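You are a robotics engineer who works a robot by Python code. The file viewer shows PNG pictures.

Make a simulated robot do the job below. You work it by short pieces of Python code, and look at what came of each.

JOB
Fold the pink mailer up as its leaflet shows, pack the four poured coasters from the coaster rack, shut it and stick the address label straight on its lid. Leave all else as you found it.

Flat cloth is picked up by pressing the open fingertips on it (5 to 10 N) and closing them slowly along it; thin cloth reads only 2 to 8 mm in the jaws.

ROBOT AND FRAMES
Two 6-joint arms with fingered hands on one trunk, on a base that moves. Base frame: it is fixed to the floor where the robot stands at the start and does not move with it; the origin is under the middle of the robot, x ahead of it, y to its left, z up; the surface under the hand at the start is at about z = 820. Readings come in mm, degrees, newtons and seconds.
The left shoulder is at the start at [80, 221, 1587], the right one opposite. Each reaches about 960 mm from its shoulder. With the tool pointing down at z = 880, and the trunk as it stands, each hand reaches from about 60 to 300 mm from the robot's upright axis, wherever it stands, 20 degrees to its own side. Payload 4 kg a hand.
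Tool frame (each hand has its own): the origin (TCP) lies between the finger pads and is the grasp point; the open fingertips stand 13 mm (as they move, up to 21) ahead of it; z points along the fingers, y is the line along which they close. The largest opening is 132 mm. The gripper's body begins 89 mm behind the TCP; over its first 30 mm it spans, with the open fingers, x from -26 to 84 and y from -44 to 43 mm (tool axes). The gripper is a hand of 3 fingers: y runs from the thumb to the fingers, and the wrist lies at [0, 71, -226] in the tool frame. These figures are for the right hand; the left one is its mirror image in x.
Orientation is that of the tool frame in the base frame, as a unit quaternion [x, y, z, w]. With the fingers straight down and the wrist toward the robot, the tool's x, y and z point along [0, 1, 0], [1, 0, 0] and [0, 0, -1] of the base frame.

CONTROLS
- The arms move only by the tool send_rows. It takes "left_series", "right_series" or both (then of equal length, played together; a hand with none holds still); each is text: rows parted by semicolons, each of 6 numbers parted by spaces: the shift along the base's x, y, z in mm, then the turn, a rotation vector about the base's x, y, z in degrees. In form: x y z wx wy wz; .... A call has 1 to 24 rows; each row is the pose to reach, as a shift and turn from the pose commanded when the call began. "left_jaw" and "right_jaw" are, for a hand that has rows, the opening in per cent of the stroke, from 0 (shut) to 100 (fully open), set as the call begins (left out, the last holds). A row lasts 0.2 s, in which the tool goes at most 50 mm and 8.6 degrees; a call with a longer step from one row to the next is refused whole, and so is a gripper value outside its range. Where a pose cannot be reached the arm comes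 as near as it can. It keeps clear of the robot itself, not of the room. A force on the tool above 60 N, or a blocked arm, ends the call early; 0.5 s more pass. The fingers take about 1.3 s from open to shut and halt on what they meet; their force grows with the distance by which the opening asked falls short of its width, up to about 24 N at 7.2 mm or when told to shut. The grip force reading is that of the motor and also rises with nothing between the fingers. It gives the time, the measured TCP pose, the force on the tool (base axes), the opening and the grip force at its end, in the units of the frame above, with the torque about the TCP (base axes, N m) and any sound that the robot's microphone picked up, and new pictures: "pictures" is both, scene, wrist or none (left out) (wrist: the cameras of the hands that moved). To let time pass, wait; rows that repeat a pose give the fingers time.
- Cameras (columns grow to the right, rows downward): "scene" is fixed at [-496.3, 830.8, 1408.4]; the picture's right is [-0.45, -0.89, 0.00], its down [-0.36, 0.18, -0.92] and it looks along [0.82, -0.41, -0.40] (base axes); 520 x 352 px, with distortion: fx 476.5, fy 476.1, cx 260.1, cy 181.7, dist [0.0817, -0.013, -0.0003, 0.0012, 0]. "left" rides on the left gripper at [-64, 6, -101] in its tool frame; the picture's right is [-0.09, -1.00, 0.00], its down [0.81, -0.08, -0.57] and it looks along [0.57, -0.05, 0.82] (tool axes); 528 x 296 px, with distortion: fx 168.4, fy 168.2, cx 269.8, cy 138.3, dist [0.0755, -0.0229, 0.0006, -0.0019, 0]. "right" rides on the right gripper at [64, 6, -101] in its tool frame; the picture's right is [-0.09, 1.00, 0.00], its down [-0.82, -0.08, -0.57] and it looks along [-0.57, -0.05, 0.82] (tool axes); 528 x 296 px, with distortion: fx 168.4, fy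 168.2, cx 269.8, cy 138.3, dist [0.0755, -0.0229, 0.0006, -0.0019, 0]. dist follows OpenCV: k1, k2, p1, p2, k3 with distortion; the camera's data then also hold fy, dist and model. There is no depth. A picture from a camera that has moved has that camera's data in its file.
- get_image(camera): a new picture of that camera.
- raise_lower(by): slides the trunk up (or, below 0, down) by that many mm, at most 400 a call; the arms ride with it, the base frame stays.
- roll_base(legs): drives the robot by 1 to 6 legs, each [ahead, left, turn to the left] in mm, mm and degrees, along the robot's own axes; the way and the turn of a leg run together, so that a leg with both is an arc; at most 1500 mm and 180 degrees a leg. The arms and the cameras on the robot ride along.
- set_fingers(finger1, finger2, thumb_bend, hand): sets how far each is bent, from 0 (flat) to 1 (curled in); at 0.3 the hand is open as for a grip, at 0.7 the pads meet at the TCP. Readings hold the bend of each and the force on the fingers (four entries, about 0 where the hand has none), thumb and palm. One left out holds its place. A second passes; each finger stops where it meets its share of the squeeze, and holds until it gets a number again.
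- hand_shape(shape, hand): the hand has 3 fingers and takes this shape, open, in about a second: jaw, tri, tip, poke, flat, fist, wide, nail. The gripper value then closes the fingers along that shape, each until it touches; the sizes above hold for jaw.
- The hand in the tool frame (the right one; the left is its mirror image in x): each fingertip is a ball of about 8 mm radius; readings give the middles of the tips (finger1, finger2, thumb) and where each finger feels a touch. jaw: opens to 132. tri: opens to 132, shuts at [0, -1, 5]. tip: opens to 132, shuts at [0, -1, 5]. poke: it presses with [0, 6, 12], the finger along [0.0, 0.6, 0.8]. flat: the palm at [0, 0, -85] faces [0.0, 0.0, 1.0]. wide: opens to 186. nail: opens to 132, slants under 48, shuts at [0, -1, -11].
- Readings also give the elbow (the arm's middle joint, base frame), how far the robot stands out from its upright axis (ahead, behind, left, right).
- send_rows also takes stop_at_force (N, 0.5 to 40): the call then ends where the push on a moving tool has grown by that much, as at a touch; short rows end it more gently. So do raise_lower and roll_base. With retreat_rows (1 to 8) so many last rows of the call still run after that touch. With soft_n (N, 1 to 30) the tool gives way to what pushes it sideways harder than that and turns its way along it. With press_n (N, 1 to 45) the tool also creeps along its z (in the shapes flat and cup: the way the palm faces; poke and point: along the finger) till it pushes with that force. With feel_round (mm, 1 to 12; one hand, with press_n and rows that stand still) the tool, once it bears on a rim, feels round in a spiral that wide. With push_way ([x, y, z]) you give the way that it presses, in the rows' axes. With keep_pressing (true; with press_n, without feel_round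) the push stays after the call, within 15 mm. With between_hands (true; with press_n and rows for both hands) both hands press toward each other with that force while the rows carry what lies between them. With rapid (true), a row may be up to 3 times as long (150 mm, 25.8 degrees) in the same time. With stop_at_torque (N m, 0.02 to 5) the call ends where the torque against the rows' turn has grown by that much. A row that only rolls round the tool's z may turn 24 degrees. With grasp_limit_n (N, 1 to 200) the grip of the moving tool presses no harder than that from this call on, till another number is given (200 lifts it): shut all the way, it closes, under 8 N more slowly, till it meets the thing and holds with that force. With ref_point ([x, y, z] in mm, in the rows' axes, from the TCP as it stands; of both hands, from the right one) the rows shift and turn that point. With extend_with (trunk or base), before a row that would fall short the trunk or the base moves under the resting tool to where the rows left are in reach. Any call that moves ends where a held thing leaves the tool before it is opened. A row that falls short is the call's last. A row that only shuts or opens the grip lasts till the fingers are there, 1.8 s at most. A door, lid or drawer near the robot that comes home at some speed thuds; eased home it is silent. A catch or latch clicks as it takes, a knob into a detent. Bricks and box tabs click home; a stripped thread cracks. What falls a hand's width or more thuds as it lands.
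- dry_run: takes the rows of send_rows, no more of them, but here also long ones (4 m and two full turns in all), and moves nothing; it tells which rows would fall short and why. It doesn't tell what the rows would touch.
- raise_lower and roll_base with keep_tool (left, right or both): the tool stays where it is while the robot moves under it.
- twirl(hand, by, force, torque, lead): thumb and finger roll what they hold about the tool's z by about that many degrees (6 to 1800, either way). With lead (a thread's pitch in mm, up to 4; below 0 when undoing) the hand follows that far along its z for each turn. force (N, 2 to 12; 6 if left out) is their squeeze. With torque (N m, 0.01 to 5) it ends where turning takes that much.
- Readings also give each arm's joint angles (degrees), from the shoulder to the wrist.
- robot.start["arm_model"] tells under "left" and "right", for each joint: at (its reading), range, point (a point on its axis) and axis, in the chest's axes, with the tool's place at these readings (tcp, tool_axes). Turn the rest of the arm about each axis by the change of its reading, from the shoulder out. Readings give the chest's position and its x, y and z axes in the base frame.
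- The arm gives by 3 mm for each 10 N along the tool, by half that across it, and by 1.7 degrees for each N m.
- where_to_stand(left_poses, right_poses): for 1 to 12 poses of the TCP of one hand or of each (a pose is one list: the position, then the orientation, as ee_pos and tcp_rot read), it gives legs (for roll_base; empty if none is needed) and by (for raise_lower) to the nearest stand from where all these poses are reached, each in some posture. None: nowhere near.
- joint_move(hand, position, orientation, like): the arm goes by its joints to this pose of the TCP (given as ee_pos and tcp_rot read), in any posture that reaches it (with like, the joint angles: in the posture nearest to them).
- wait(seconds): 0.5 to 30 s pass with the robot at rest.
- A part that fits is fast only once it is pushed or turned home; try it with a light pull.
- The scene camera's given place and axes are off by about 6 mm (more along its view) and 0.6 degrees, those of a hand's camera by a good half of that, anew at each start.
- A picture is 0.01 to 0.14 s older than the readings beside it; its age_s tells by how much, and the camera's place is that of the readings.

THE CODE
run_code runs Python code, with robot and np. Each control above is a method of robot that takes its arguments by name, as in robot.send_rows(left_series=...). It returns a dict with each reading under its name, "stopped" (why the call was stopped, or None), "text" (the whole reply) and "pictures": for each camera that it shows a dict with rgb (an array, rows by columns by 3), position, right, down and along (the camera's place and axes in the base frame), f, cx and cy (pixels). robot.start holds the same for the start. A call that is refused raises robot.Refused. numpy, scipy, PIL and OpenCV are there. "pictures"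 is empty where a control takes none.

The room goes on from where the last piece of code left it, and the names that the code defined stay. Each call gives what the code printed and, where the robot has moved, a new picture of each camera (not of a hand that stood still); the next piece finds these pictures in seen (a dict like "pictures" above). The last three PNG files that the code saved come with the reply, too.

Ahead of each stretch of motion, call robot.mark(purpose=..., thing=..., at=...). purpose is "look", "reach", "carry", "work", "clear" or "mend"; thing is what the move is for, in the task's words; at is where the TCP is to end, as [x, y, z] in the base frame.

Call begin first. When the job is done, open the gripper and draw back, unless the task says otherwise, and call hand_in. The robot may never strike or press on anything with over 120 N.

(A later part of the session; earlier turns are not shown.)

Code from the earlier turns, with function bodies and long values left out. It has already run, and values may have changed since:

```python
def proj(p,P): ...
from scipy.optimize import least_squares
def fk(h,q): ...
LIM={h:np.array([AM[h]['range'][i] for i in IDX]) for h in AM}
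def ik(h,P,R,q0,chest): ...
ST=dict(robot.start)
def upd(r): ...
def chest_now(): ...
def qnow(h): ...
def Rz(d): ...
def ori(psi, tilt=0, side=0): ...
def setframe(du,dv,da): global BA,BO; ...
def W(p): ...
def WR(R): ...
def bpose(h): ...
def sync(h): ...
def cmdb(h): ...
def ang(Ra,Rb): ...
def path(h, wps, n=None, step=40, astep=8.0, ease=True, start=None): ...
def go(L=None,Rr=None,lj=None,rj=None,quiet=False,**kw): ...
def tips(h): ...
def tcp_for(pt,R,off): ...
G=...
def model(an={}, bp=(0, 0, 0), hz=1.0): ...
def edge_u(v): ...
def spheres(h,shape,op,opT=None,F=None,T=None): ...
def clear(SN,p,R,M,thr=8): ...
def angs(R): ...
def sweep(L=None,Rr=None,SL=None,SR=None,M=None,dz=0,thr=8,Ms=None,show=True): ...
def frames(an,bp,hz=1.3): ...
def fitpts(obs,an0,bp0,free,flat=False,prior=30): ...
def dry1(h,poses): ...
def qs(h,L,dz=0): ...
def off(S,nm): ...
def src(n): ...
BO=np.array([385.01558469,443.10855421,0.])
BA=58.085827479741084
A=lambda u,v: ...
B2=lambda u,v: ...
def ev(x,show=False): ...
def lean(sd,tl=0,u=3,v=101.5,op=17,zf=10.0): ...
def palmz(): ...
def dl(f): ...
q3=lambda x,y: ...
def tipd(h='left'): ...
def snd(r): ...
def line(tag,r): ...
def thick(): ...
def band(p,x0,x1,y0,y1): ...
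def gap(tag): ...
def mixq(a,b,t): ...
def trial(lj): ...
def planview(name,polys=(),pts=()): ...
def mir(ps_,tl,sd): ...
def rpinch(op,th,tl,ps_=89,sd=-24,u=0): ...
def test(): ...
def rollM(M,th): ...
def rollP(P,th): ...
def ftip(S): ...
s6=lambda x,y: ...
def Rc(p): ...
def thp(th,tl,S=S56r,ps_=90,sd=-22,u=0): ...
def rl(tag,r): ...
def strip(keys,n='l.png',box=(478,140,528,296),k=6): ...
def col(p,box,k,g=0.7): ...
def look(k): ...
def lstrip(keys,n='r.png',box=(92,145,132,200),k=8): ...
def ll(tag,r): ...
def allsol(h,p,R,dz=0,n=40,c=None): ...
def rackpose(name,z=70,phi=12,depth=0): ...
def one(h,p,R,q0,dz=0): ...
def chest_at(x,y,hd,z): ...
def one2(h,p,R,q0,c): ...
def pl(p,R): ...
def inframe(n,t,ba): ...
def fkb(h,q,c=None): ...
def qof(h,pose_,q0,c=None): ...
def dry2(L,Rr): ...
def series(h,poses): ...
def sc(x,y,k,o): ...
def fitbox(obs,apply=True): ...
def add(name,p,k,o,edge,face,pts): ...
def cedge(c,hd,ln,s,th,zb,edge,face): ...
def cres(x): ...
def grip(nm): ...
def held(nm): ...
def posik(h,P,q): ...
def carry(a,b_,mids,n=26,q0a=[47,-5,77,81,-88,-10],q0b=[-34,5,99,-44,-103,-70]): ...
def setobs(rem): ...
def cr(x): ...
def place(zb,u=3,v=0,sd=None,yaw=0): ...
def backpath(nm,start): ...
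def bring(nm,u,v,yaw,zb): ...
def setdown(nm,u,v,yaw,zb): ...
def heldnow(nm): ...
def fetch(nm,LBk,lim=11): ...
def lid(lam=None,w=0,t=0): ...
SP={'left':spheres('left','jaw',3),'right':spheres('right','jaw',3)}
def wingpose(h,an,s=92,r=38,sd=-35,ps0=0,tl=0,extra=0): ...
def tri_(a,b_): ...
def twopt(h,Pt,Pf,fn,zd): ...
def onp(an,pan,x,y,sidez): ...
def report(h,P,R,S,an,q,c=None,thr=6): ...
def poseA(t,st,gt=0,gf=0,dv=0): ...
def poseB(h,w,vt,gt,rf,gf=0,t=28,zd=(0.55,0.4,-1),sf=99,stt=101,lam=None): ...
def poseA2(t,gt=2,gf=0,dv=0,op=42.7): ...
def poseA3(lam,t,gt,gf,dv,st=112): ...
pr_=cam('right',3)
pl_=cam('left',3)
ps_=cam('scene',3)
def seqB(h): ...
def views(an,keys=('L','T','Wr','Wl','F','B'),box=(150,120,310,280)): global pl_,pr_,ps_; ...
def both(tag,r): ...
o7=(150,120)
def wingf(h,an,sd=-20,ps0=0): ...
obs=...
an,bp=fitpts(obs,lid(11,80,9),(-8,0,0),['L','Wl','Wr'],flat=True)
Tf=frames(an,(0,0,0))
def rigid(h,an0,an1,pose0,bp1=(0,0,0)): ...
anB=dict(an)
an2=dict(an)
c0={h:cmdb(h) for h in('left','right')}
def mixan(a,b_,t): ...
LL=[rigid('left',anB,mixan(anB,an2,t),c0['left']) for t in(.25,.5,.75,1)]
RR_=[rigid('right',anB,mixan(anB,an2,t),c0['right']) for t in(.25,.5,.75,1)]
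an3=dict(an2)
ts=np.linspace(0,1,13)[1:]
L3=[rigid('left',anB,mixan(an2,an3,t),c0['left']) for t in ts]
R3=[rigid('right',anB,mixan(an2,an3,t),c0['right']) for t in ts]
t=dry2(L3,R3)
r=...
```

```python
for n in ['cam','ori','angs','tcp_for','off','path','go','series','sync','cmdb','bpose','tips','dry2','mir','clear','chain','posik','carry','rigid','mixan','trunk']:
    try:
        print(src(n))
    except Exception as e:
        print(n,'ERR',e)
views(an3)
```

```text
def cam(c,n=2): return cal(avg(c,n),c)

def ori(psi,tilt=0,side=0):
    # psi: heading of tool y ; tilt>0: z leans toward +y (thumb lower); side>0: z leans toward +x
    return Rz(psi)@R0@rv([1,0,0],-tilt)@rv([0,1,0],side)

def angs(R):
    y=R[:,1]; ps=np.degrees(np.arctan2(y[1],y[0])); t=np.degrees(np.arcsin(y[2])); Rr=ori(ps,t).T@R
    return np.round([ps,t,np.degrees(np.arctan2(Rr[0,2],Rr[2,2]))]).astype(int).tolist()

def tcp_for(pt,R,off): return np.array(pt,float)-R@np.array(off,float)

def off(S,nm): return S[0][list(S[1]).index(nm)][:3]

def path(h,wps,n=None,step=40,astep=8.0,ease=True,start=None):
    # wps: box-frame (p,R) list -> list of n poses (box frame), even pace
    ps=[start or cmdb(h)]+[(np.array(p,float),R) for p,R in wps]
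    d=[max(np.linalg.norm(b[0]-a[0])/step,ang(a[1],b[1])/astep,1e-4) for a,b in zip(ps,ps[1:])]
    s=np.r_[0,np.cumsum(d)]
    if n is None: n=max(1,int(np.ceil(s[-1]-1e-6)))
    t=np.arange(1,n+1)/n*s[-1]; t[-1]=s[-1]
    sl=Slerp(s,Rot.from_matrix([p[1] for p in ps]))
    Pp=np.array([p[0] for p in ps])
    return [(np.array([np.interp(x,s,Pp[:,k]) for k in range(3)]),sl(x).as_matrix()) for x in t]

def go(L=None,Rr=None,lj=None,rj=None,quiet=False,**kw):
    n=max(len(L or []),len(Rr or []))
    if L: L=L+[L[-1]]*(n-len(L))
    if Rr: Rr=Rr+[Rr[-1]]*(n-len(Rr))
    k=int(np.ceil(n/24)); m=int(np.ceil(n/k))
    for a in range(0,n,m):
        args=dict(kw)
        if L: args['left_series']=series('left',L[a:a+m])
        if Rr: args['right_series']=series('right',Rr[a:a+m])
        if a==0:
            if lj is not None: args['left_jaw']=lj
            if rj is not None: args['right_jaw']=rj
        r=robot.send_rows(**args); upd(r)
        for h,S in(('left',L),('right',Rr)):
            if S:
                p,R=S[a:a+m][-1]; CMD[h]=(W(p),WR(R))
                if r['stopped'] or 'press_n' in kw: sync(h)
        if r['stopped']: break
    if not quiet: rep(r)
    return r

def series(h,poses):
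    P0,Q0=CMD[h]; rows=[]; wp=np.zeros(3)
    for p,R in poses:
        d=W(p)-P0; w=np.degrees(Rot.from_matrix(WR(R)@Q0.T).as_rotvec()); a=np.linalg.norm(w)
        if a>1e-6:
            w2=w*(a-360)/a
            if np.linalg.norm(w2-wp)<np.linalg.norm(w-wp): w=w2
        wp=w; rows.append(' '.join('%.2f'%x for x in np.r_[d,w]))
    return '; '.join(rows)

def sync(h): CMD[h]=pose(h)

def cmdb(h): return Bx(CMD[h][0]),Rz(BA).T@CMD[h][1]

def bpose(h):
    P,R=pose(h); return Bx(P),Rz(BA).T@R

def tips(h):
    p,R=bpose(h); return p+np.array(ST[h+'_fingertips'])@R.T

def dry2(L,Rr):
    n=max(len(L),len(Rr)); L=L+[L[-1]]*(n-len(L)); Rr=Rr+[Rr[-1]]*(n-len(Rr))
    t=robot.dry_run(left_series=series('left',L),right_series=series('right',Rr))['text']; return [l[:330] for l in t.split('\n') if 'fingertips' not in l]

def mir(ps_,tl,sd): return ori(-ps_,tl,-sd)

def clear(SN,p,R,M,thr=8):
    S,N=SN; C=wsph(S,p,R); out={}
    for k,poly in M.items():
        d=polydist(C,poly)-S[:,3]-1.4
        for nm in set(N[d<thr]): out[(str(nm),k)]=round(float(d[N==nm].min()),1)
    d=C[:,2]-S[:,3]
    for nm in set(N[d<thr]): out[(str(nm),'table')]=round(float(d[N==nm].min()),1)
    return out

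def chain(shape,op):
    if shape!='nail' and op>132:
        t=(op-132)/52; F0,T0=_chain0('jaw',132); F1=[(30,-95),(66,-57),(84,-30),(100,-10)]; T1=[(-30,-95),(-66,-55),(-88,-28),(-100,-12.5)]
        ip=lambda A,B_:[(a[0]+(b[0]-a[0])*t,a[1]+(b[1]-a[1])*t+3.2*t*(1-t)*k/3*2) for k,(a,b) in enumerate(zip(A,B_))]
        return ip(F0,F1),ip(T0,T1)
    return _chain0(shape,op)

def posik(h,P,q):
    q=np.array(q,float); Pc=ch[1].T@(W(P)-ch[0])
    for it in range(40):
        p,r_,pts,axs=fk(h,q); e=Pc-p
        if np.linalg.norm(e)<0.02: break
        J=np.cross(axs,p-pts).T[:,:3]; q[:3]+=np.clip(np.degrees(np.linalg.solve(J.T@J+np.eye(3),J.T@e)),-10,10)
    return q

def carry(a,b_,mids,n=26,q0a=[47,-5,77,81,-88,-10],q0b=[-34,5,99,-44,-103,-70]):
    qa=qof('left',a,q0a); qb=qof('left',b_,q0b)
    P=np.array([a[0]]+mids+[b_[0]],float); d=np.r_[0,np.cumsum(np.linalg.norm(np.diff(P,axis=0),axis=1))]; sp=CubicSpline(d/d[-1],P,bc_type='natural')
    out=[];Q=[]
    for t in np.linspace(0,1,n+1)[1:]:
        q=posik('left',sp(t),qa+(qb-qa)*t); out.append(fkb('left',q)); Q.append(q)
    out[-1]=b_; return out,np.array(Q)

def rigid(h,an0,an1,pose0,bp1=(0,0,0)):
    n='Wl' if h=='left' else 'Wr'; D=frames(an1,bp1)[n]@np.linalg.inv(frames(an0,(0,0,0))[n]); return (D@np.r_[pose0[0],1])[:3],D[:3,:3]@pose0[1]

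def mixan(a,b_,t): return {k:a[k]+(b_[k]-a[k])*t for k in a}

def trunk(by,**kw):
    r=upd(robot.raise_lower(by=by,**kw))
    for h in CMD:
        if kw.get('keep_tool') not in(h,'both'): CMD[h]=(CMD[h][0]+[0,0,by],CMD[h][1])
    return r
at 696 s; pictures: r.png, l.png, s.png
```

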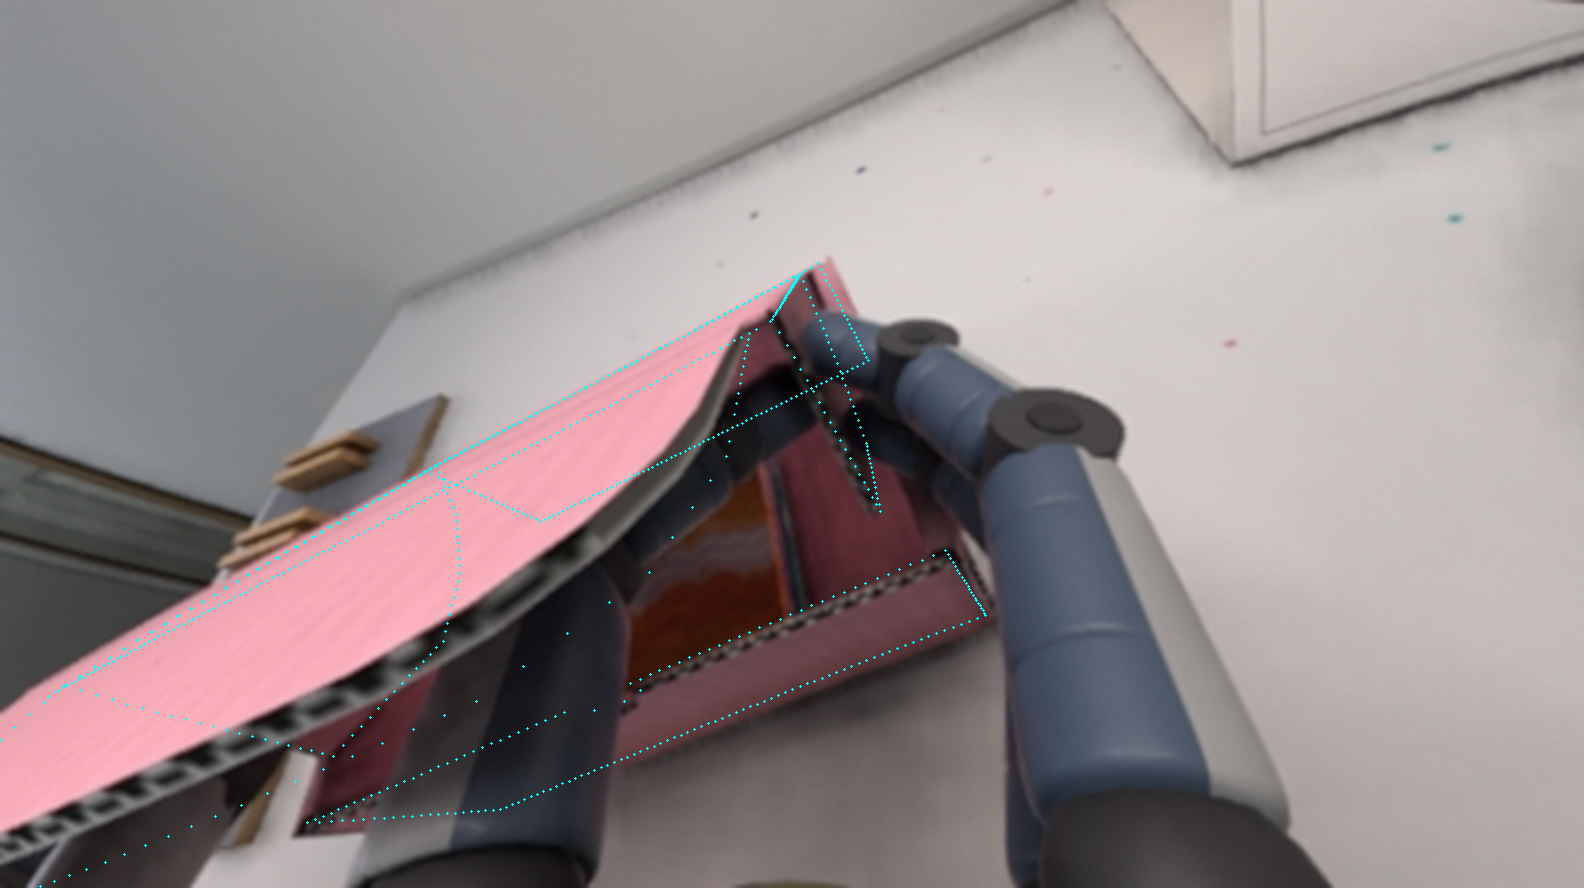

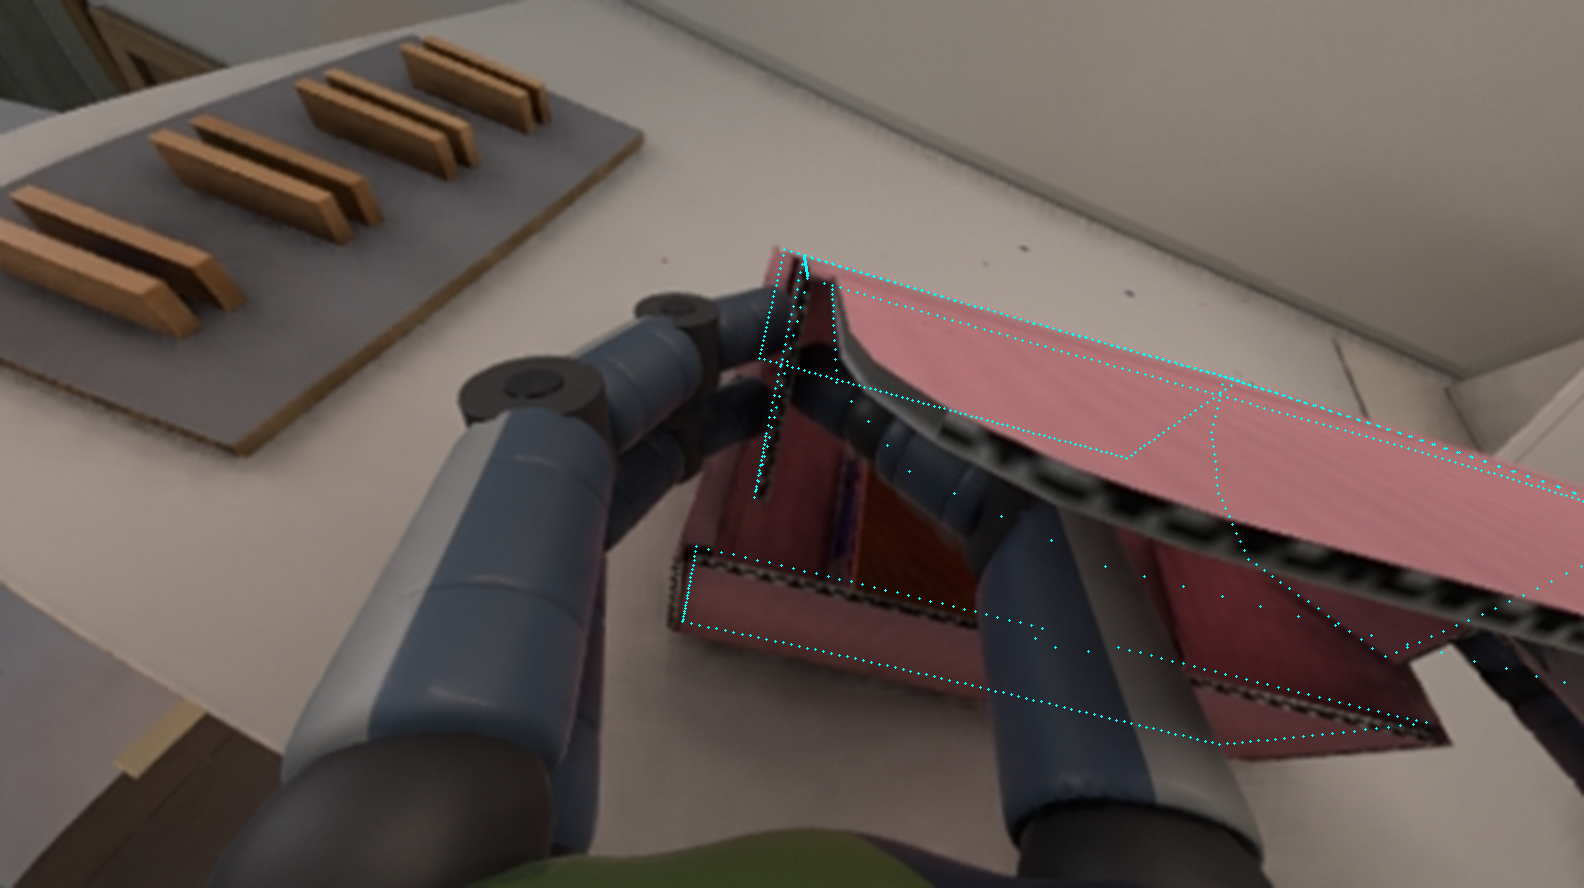

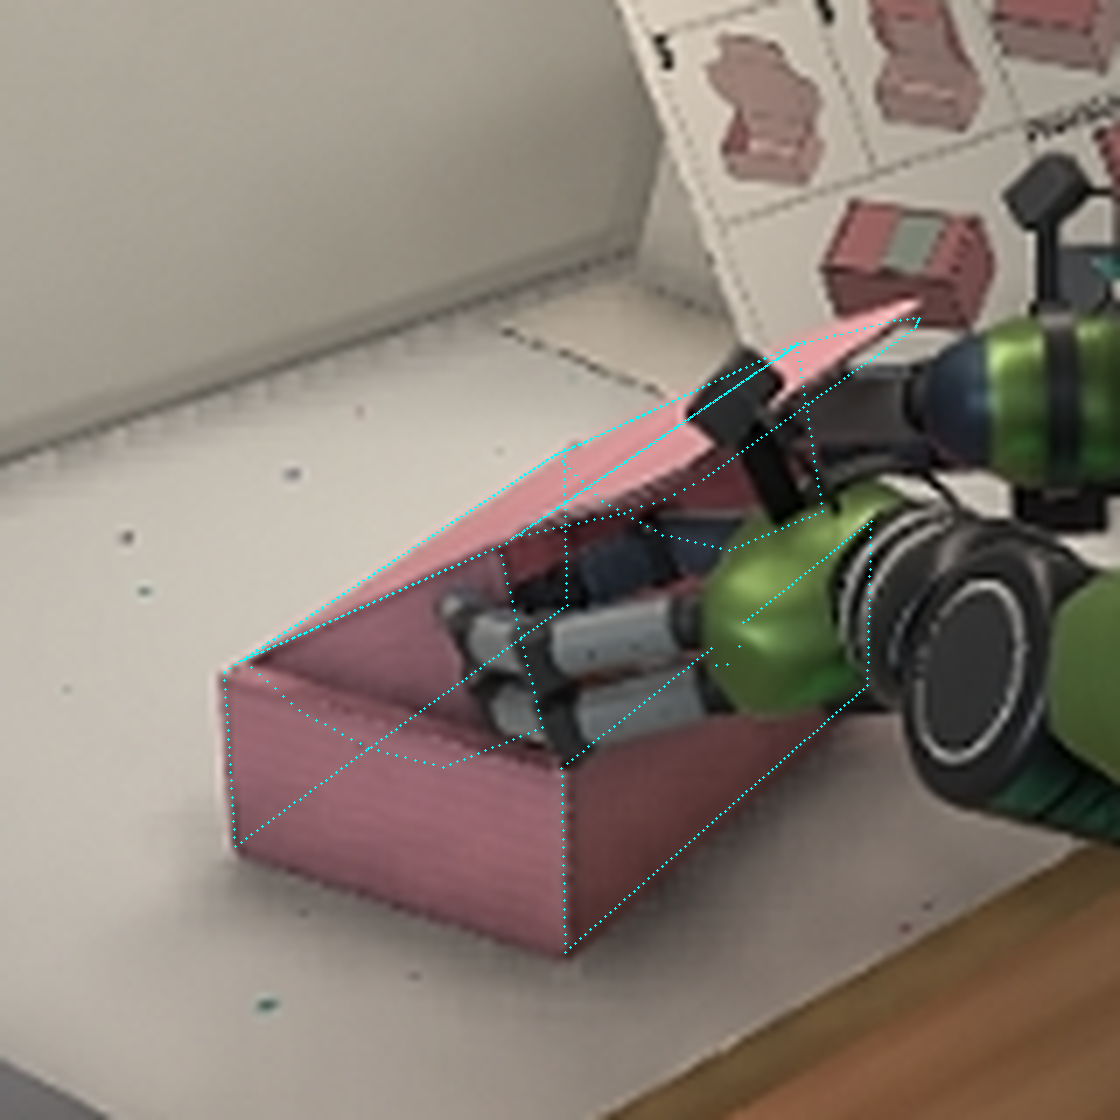

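```python
ch=chest_now(); print(ch[0]); 
for h in('left','right'):
    p,R=bpose(h); print(h,np.round(p,1),angs(R),np.round(R[:,2],2),np.round(qnow(h)),np.round(tips(h)).tolist()); print(LIM[h].tolist())
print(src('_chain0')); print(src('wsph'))
print([round(edge_u(v)) for v in(-150,0,150,300)])
M3=model(an3); print({k:np.round(v).astype(int).tolist() for k,v in M3.items() if k in('T','Wl','L','F')})
print('anchor')
for ps_,tl,sd in[(179,1,56),(179,1,45),(179,1,35),(179,1,65),(0,0,-56),(0,0,-40),(0,0,-70)]:
    R=ori(ps_,tl,sd); print((ps_,tl,sd),np.round(R[:,2],2),allsol('left',[0,91,37],R,n=25))
```

```text
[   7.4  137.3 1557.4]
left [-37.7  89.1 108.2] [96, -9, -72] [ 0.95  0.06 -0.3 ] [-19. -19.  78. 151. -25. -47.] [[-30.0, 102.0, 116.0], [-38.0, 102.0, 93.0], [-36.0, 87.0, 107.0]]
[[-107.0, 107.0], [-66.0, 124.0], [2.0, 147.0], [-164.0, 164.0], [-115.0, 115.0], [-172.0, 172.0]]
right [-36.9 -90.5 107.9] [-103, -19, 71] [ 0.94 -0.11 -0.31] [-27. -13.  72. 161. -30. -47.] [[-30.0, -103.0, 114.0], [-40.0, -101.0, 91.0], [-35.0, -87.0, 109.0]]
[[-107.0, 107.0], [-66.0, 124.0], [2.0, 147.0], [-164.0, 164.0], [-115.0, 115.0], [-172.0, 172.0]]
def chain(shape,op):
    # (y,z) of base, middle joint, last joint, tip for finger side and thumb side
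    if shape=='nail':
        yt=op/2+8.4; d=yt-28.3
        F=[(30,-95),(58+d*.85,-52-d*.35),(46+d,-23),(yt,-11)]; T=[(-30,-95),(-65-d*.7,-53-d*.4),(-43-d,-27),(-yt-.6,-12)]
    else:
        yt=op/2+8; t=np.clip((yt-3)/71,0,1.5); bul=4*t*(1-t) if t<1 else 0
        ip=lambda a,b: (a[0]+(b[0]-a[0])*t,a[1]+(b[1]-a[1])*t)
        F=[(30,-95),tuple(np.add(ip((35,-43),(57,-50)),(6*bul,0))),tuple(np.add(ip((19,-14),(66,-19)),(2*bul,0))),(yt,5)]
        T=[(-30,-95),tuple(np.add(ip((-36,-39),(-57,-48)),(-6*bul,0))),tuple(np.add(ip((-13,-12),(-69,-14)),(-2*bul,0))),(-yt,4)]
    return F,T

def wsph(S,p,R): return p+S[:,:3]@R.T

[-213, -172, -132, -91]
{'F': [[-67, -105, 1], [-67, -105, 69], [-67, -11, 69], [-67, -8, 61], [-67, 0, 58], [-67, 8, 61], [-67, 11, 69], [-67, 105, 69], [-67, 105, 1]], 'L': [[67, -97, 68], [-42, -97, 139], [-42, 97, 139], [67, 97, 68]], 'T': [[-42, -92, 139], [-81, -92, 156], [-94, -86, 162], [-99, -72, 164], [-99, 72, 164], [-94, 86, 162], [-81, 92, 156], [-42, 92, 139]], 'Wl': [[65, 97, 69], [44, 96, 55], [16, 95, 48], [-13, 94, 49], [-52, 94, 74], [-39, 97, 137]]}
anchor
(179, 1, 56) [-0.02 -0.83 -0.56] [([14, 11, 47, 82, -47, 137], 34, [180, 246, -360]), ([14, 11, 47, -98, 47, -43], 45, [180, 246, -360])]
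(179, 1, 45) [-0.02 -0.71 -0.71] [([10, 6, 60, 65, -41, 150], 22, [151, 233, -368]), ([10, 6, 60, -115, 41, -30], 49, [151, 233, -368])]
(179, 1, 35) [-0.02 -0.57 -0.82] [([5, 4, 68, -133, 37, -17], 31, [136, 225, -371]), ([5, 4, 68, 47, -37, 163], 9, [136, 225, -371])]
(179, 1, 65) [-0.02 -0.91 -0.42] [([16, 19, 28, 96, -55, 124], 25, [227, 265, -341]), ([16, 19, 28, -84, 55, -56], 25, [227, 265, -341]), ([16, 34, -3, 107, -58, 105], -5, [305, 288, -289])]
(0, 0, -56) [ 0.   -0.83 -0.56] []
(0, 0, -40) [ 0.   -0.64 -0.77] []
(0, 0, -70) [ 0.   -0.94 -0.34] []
at 696 s; pictures: none, as the robot has not moved
```

```python
def LT(g,t): return lid(90-g,92.5,t)
def ballT(g,t,r,v=0): return onp(LT(g,t),'T',G['lid']+r,v,-9.4)
KS=[(33,9,46),(1.5,9,42),(5,70,35),(33,112,33),(19,112,31)]
for k in KS: print(k,np.round(ballT(*k),1))
Sj=spheres('right','jaw',0); print(off(Sj,'thtip'),off(Sj,'f1tip'))
oP=np.array([0,1.2,5.6])
res=[]
for ps_ in(-130,-110,-90,-70,-50,-30,-10):
  for tl in(-45,-30,-15,0,15,30):
    for sd in(0,15,30,45,60):
        R=ori(ps_,tl,sd); d=R@[0,.6,.8]
        if not(0.35<d[0]<0.85 and abs(d[1])<0.65): continue
        best=None
        for q0 in([-27,-12,72,161,-30,-47],[-20,0,80,100,-60,-60],[-20,0,80,30,80,60]):
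            q=np.array(q0,float); mm=999; Q=[]; j5=999
            for k in KS:
                q,e,m=ik('right',W(tcp_for(ballT(*k),R,oP)),WR(R),q,ch); mm=min(mm,m if e<.5 else -99); Q.append(q.copy()); j5=min(j5,abs(q[4]))
            if mm>12 and j5>15:
                E=fk('right',Q[2])[2][2]
                res.append((round(np.abs(Q[0]-qnow('right')).max()),round(ang(R,bpose('right')[1])),(ps_,tl,sd),np.round(d,2).tolist(),int(mm),np.round(Q[0]).astype(int).tolist(),np.round(Q[2]).astype(int).tolist(),int(E[1]))); break
for r_ in sorted(res)[:40]: print(r_)
print(len(res))
```

```text
(33, 9, 46) [-80.1   0.  166.3]
(1.5, 9, 42) [-105.7    0.    75.7]
(5, 70, 35) [-85.8   0.   52. ]
(33, 112, 33) [-57.6   0.  108.3]
(19, 112, 31) [-63.7   0.   79.1]
[ 0. -8.  4.] [12.  8.  5.]
(49, 23, (-90, -30, 60), [0.69, -0.32, -0.65], 16, [-31, -20, 92, 125, -28, 3], [-32, -10, 61, 147, -43, -23], -234)
(69, 47, (-70, -45, 60), [0.7, 0.1, -0.71], 34, [-11, -12, 80, 112, -69, 23], [-11, 2, 40, 118, -80, -2], -211)
(70, 40, (-70, -30, 60), [0.76, -0.06, -0.65], 48, [-14, -15, 88, 99, -61, 23], [-14, -5, 56, 109, -67, -1], -220)
(72, 59, (-50, -30, 60), [0.74, 0.2, -0.65], 26, [-5, -5, 79, 90, -89, 26], [-5, 7, 42, 90, -89, 0], -214)
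(73, 19, (-90, -15, 60), [0.69, -0.48, -0.54], 22, [-36, -20, 97, 91, -16, 27], [-37, -12, 69, 141, -26, -26], -245)
(77, 38, (-70, -15, 60), [0.81, -0.21, -0.54], 48, [-18, -17, 95, 84, -53, 25], [-19, -9, 66, 100, -54, 0], -228)
(80, 43, (-90, -45, 45), [0.57, -0.02, -0.82], 38, [-18, -17, 90, 111, -49, 34], [-18, -7, 58, 125, -59, 10], -224)
(81, 57, (-50, -15, 60), [0.84, 0.08, -0.54], 31, [-8, -9, 88, 79, -83, 22], [-8, 0, 57, 83, -79, 0], -216)
(89, 68, (-50, -30, 45), [0.59, 0.18, -0.79], 19, [-6, 0, 82, 81, -95, 42], [-6, 8, 50, 79, -91, 19], -212)
(90, 57, (-70, -45, 45), [0.54, 0.17, -0.82], 32, [-6, -8, 82, 98, -78, 43], [-6, 3, 47, 102, -82, 19], -215)
(92, 50, (-70, -30, 45), [0.61, -0.03, -0.79], 44, [-11, -11, 92, 84, -71, 46], [-11, -4, 64, 92, -70, 23], -219)
(92, 65, (-50, -15, 45), [0.71, 0.03, -0.7], 25, [-10, -5, 92, 69, -89, 40], [-10, 1, 66, 71, -82, 21], -214)
(93, 35, (-90, -30, 45), [0.57, -0.24, -0.79], 47, [-23, -18, 98, 89, -39, 47], [-23, -11, 71, 112, -42, 16], -235)
(93, 45, (-110, -45, 30), [0.4, -0.08, -0.91], 29, [-24, -19, 96, 110, -31, 46], [-24, -11, 68, 134, -42, 16], -235)
(97, 47, (-70, -15, 45), [0.68, -0.21, -0.7], 47, [-17, -13, 100, 68, -64, 50], [-17, -8, 75, 79, -58, 28], -226)
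(102, 79, (-50, -30, 30), [0.42, 0.12, -0.9], 12, [-8, 6, 79, 74, -102, 55], [-8, 14, 49, 70, -95, 33], -204)
(103, 75, (-50, -15, 30), [0.56, -0.05, -0.82], 17, [-13, 2, 91, 62, -97, 56], [-13, 5, 67, 61, -87, 38], -205)
(104, 55, (-90, -45, 30), [0.4, 0.07, -0.91], 48, [-10, -12, 91, 95, -63, 57], [-11, -4, 61, 105, -67, 34], -219)
(104, 65, (-50, 0, 45), [0.82, -0.1, -0.57], 32, [-16, -8, 99, 57, -82, 39], [-16, -5, 76, 61, -72, 22], -219)
(104, 82, (-30, 0, 45), [0.8, 0.19, -0.57], 12, [-11, 0, 91, 57, -102, 26], [-11, 4, 66, 55, -90, 9], -208)
(105, 69, (-70, -45, 30), [0.35, 0.2, -0.91], 27, [-5, -1, 80, 90, -88, 58], [-5, 9, 46, 90, -88, 34], -213)
(109, 63, (-70, -30, 30), [0.44, -0.03, -0.9], 33, [-10, -4, 91, 76, -82, 62], [-10, 1, 65, 79, -77, 42], -214)
(111, 48, (-70, 0, 45), [0.74, -0.37, -0.57], 42, [-25, -14, 105, 50, -58, 57], [-25, -10, 81, 62, -47, 37], -234)
(112, 73, (-50, 0, 30), [0.69, -0.2, -0.69], 23, [-19, -2, 99, 48, -91, 57], [-20, 0, 78, 50, -78, 42], -209)
(113, 102, (-10, 30, 60), [0.83, 0.56, -0.05], 15, [-8, -1, 87, 48, -100, -21], [-8, 5, 60, 47, -85, -37], -211)
(114, 59, (-70, -15, 30), [0.51, -0.24, -0.82], 38, [-16, -6, 99, 60, -77, 68], [-17, -3, 77, 66, -68, 49], -217)
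(115, 32, (-90, -15, 45), [0.57, -0.43, -0.7], 43, [-30, -18, 104, 58, -34, 68], [-30, -12, 79, 89, -28, 32], -243)
(116, 49, (-90, -30, 30), [0.4, -0.17, -0.9], 47, [-16, -13, 100, 75, -56, 69], [-17, -8, 74, 89, -53, 45], -225)
(118, 83, (-50, 0, 15), [0.54, -0.33, -0.77], 13, [-23, 6, 94, 43, -101, 70], [-23, 7, 73, 42, -87, 57], -189)
(121, 59, (-70, 0, 30), [0.58, -0.43, -0.69], 41, [-25, -7, 104, 43, -73, 74], [-25, -5, 83, 49, -59, 60], -220)
(127, 74, (-50, 15, 30), [0.79, -0.32, -0.51], 30, [-27, -5, 104, 33, -85, 59], [-28, -4, 84, 36, -69, 48], -216)
(131, 46, (-90, -15, 30), [0.4, -0.4, -0.82], 42, [-24, -12, 105, 51, -54, 85], [-25, -9, 82, 66, -43, 63], -230)
(132, 35, (-130, -45, 60), [0.44, -0.55, -0.71], 25, [-62, -7, 76, 61, 58, 86], [-63, 11, 27, 51, 75, 112], -125)
(132, 54, (-70, 15, 45), [0.78, -0.49, -0.39], 40, [-34, -14, 106, 29, -55, 67], [-34, -11, 84, 39, -39, 53], -239)
(133, 71, (-70, 0, 15), [0.4, -0.49, -0.77], 27, [-25, 2, 99, 40, -87, 87], [-25, 2, 79, 43, -72, 74], -199)
(133, 83, (-50, 15, 15), [0.66, -0.46, -0.59], 18, [-31, 3, 99, 28, -96, 73], [-31, 3, 79, 28, -79, 64], -191)
(134, 15, (-110, -30, 60), [0.54, -0.54, -0.65], 49, [-51, -17, 90, 47, 23, 87], [-52, -6, 58, 27, 41, 110], -224)
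(137, 62, (-70, 15, 30), [0.64, -0.58, -0.51], 41, [-34, -6, 106, 24, -72, 82], [-34, -5, 85, 28, -54, 73], -219)
(138, 36, (-90, 0, 45), [0.57, -0.6, -0.57], 41, [-37, -15, 106, 26, -37, 92], [-38, -11, 82, 45, -21, 70], -244)
(140, 36, (-130, -45, 45), [0.42, -0.38, -0.82], 48, [-54, -15, 88, 60, 37, 94], [-55, -4, 56, 43, 52, 117], -213)
44
at 696 s; pictures: none, as the robot has not moved
```

```python
sync('left'); sync('right')
p0,Rr0=cmdb('right'); RP=ori(-80,-15,45); print(np.round(RP,2), np.round(RP@[0,.6,.8],2))
Sr=spheres('right','jaw',30); Sl0=spheres('left','jaw',3)
print(clear(Sr,p0,Rr0,M3,10))
w1=(p0-Rr0[:,2]*50+[0,0,-3],ori(-99,-17,69))
w2=(np.array([-132,-72,140.]),ori(-93,-15,62))
w3=(np.array([-150,-50,185.]),ori(-86,-15,52))
RR=path('right',[w1,w2,w3],step=28,astep=6)
print(qs('right',RR))
sweep(None,RR,Sl0,Sr,M3,thr=10)
print(dry1('right',RR))
```

```text
[[ 0.73  0.17  0.66]
 [-0.06 -0.95  0.3 ]
 [ 0.68 -0.26 -0.68]] [ 0.63 -0.33 -0.7 ]
{('thtip', 'L'): 3.7, ('th3', 'L'): 3.6, ('th2', 'L'): 3.0, ('th1', 'T'): -0.7, ('th2', 'T'): 1.6, ('f23', 'Wr'): 5.7, ('f2tip', 'Wr'): 3.5, ('f2tip', 'Sr'): 9.6, ('f2tip', 'Pr'): 9.6}
[[-27, -17, 78, 156, -28, -42], [-28, -21, 84, 148, -26, -35], [-28, -26, 91, 130, -24, -16], [-27, -29, 98, 109, -25, 5], [-24, -31, 105, 88, -30, 28], [-22, -31, 111, 75, -37, 43]]
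6 rows {'l J5': (13.7, 0), 'r J5': (8.5, 0), 'r th1-T': (4.3, 0), 'r th2-T': (6.7, 0)}
  end q {'left': [-18, -18, 78, 150, -25, -46], 'right': [-22, -31, 111, 75, -37, 43]}
['every row is in reach']
at 696 s; pictures: scene
```

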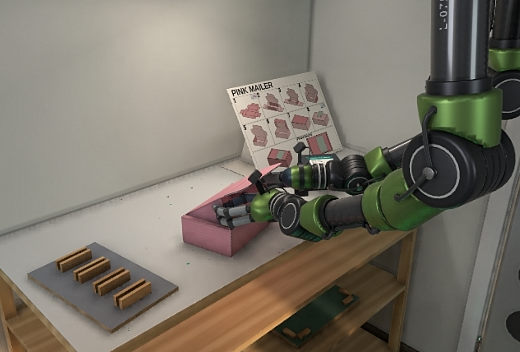

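```python
robot.mark(purpose='clear',thing='right lid wing of the pink mailer',at=W(w3[0]).tolist())
r=go(None,[cmdb('right')],rj=20,quiet=True); both('open',r); sync('right')
RR=path('right',[w1,w2,w3],step=28,astep=6)
if ST['right_opening']>20:
    r=go(None,RR,quiet=True); both('out',r)
    views(an3)
```

```text
open op 4.3 28.3 L [5.5, 1.9, 5.2] [0.6 2.2 1.9] R [0.0, 1.4, 0.0] [-0.4 -1.2 -1.4] None []
out op 4.9 27.3 L [5.5, 1.5, 5.5] [1.7 2.  0.9] R [0.0, 0.1, 0.1] [-0.5 -0.  -0.3] None []
at 701 s; pictures: scene, right, r.png, l.png, s.png
```

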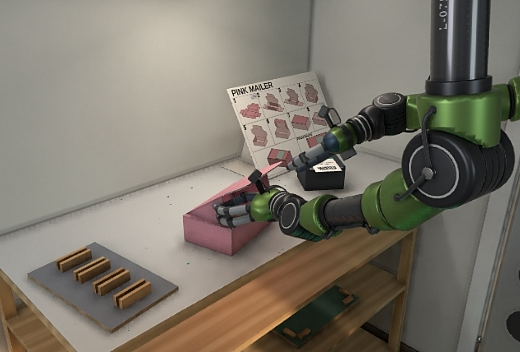

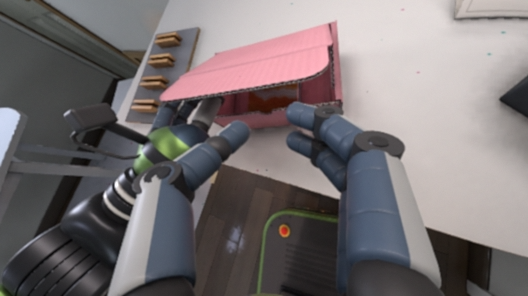

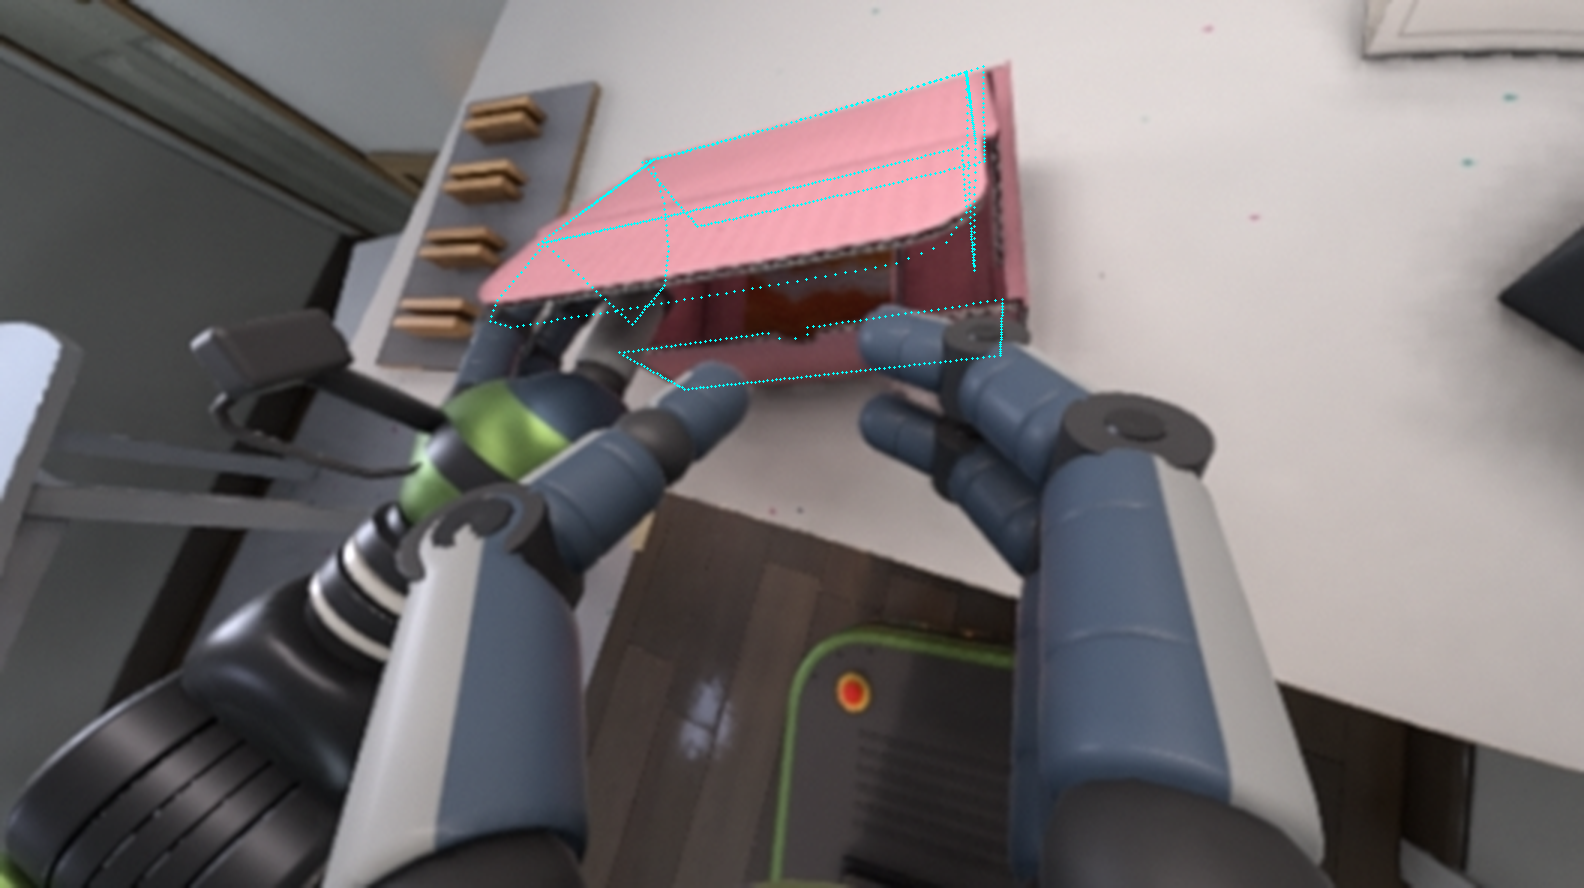

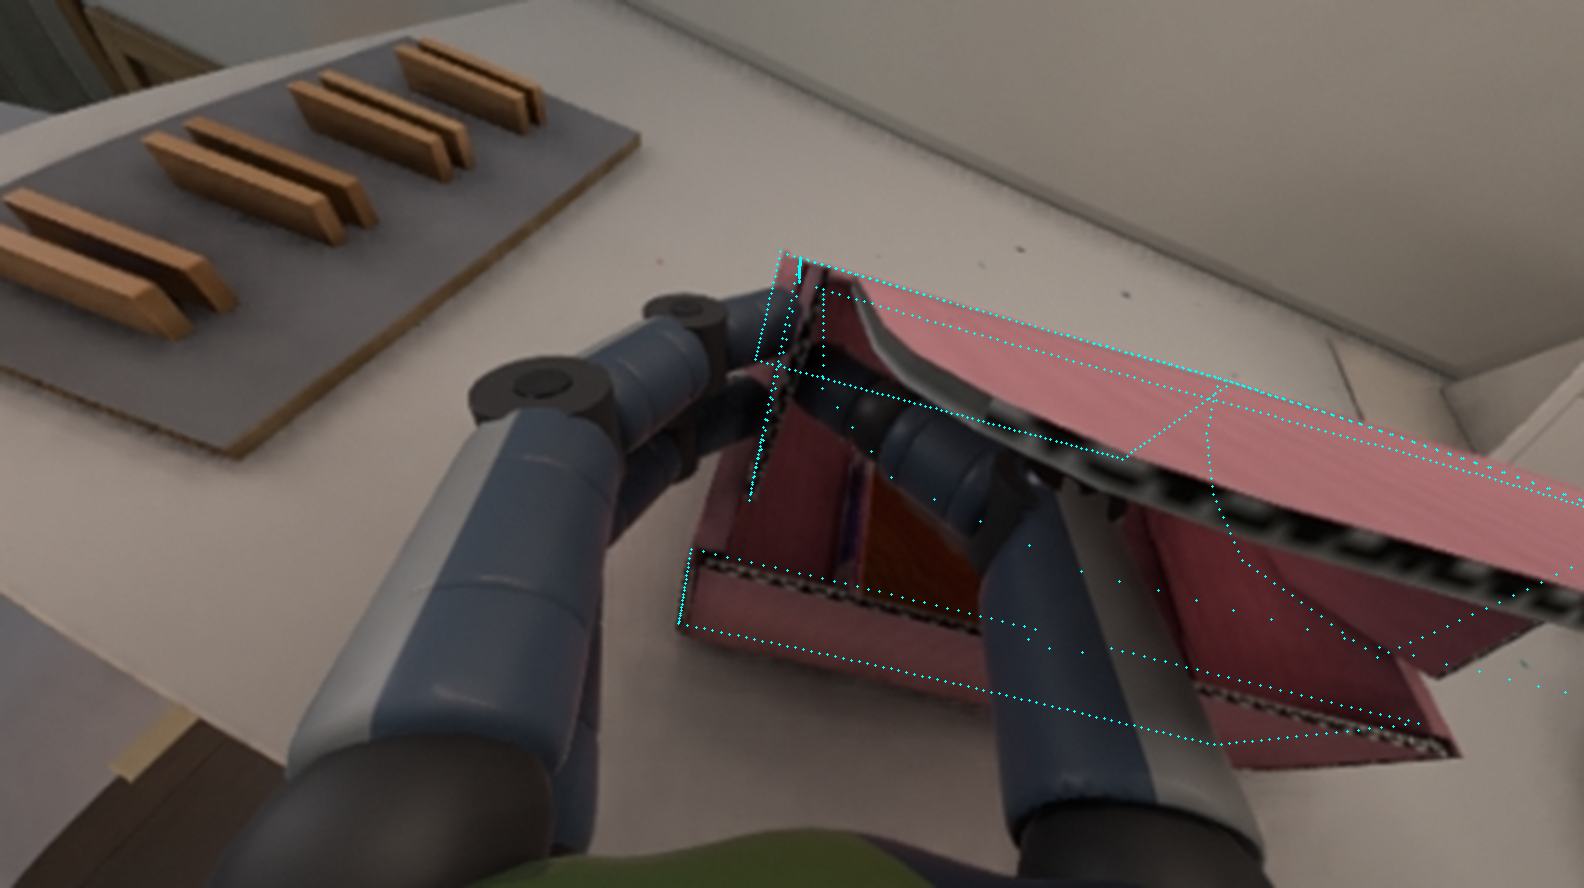

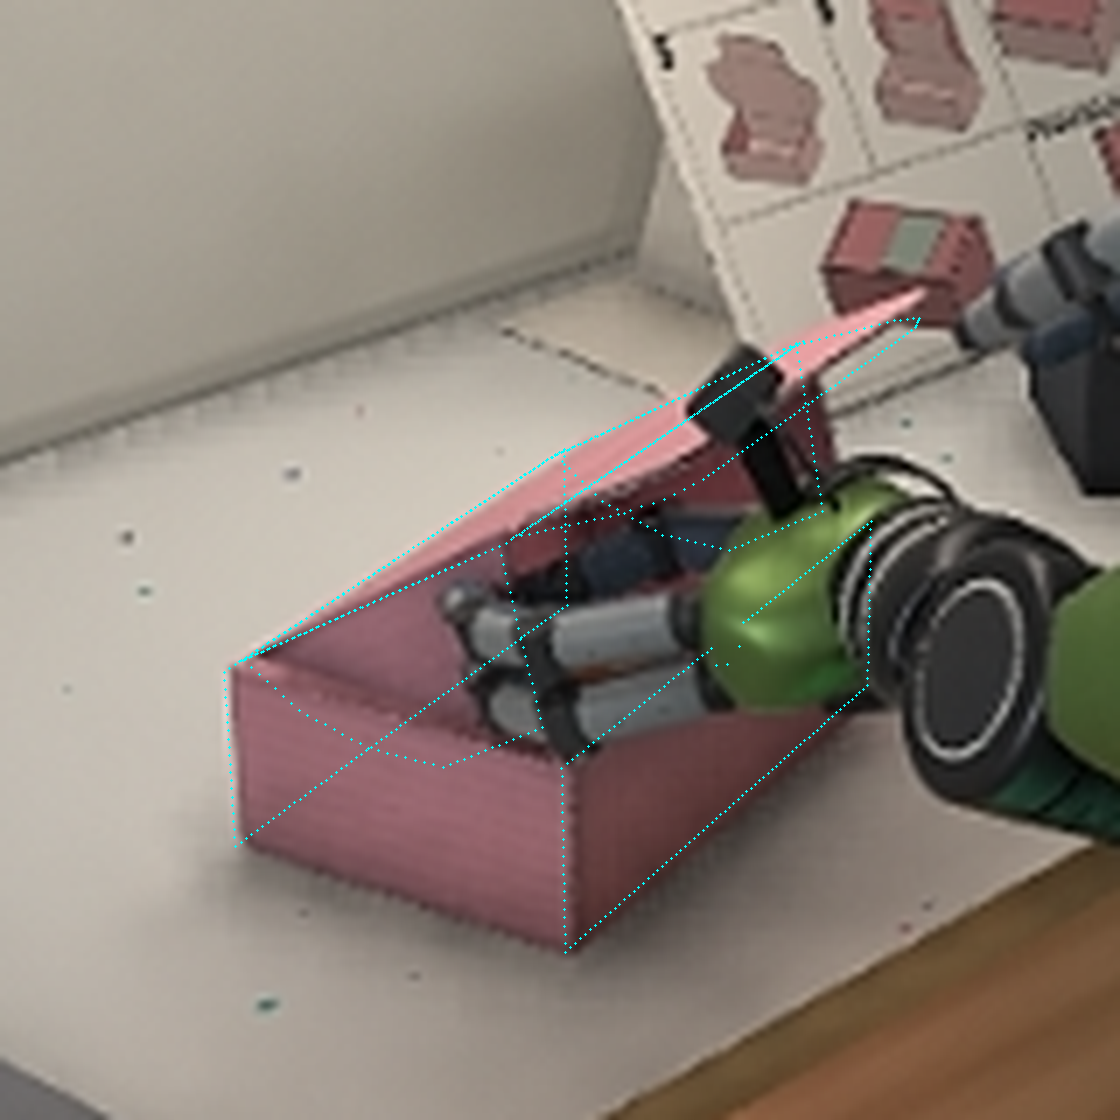

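```python
def fitg(obs,an0,free,apply=True,box=True,prior=40):
    # obs: (pic,uv,panel or None,A[,B]) ; A,B flat coords (x,y[,z]) or box coords if panel None; with B: point lies on line AB
    nb=3 if box else 0
    def res(x):
        an=dict(an0); an.update(zip(free,x[nb:])); bp=x[:3] if box else np.zeros(3); T=frames(an,(0,0,0)); r=[]
        def X(pn,A):
            P=np.array(A,float) if pn is None else (T[pn]@[A[0],A[1],A[2] if len(A)>2 else 1.2,1])[:3]
            return W(Rz(bp[2])@P+[bp[0],bp[1],0])
        for o in obs:
            p,uv,pn=o[:3]
            if len(o)==4: r+=list(proj(p,X(pn,o[3]))-uv)
            else:
                a,b_=X(pn,o[3]),X(pn,o[4]); t=np.linspace(0,1,60)[:,None]; c=proj(p,a+(b_-a)*t); i=min(np.linalg.norm(c-uv,axis=1).argmin(),58)
                d=c[i+1]-c[i]; d/=np.linalg.norm(d); e=uv-c[i]; r+=[d[0]*e[1]-d[1]*e[0],0]
        return np.r_[r,(x[nb:]-[an0[k] for k in free])/prior]
    s=least_squares(res,np.r_[np.zeros(nb),[an0[k] for k in free]],loss='soft_l1',f_scale=1.5,diff_step=None,x_scale=1)
    an=dict(an0); an.update({k:round(float(v),1) for k,v in zip(free,s.x[nb:])})
    print('bp',np.round(s.x[:nb],1),{k:an[k] for k in free},'err',np.round(np.linalg.norm(s.fun[:2*len(obs)].reshape(-1,2),axis=1),1).tolist())
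    if apply and box: setframe(*s.x[:3])
    return an
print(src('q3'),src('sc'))
S7=lambda x,y: np.array([(x+.5)/7-.5+150,(y+.5)/7-.5+120])
obs=[(pr_,q3(997,130),'L',(263.2,-97.5,0)),(pr_,q3(648,160),'L',(133.7,97.5,0)),(pr_,q3(1009,63),None,(68,-109.5,70)),(pr_,q3(1027,301),None,(-68,-109.5,70)),
 (pr_,q3(530,298),'T',(325.8,-72,0),(325.8,72,0)),(pr_,q3(880,243),'T',(325.8,-72,0),(325.8,72,0)),(pr_,q3(700,203),'L',(263.2,-90,0),(263.2,90,0)),
 (pl_,q3(679,631),None,(-68,109,0)),(pl_,q3(1460,756),None,(-68,-109.5,69.5)),(pl_,q3(1300,503),'T',(325.8,-72,0),(325.8,72,0)),
 (ps_,S7(567,952),None,(-68,109.5,0)),(ps_,S7(240,848),None,(68,109.5,0))]
an4=fitg(obs,an3,['L','T']); print(BO,BA)
robot.mark(purpose='reach',thing='tuck flap of the pink mailer',at=W(ballT(35,9,46)).tolist())
r=upd(robot.hand_shape(shape='poke',hand='right')); print(r['text'][:1500])
views(an4)
```

```text
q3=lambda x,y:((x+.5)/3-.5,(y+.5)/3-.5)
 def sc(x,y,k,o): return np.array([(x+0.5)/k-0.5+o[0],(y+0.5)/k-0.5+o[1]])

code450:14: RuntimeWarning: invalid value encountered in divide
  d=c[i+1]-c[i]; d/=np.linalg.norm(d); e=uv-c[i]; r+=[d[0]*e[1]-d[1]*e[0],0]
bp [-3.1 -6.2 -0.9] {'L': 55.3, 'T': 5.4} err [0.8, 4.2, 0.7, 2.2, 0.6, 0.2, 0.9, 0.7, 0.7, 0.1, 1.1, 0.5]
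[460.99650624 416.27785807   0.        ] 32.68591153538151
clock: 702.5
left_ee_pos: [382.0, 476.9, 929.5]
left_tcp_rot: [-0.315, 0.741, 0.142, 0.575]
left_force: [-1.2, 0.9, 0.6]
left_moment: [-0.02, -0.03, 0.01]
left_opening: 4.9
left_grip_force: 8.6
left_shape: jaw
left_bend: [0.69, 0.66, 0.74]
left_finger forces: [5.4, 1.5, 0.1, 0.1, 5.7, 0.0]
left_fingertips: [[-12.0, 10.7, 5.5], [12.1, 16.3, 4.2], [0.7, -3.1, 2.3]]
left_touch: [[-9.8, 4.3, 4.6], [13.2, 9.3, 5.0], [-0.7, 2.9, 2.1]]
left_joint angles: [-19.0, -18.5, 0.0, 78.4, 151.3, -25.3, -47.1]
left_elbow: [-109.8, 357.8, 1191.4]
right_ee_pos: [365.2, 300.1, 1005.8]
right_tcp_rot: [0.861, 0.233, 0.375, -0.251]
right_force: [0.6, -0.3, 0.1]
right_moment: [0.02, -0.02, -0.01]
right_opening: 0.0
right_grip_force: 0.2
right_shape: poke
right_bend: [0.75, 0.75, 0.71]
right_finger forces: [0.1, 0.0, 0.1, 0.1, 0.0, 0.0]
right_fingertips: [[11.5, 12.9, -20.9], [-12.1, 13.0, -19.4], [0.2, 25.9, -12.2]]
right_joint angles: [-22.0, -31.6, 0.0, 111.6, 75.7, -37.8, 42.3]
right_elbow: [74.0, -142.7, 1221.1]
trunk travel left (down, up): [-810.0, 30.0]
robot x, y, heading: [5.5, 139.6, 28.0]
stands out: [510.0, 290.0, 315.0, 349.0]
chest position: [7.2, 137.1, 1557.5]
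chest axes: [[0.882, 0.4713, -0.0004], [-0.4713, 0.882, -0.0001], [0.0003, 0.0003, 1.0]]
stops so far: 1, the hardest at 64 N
at 703 s; pictures: scene, right, r.png, l.png, s.png
```

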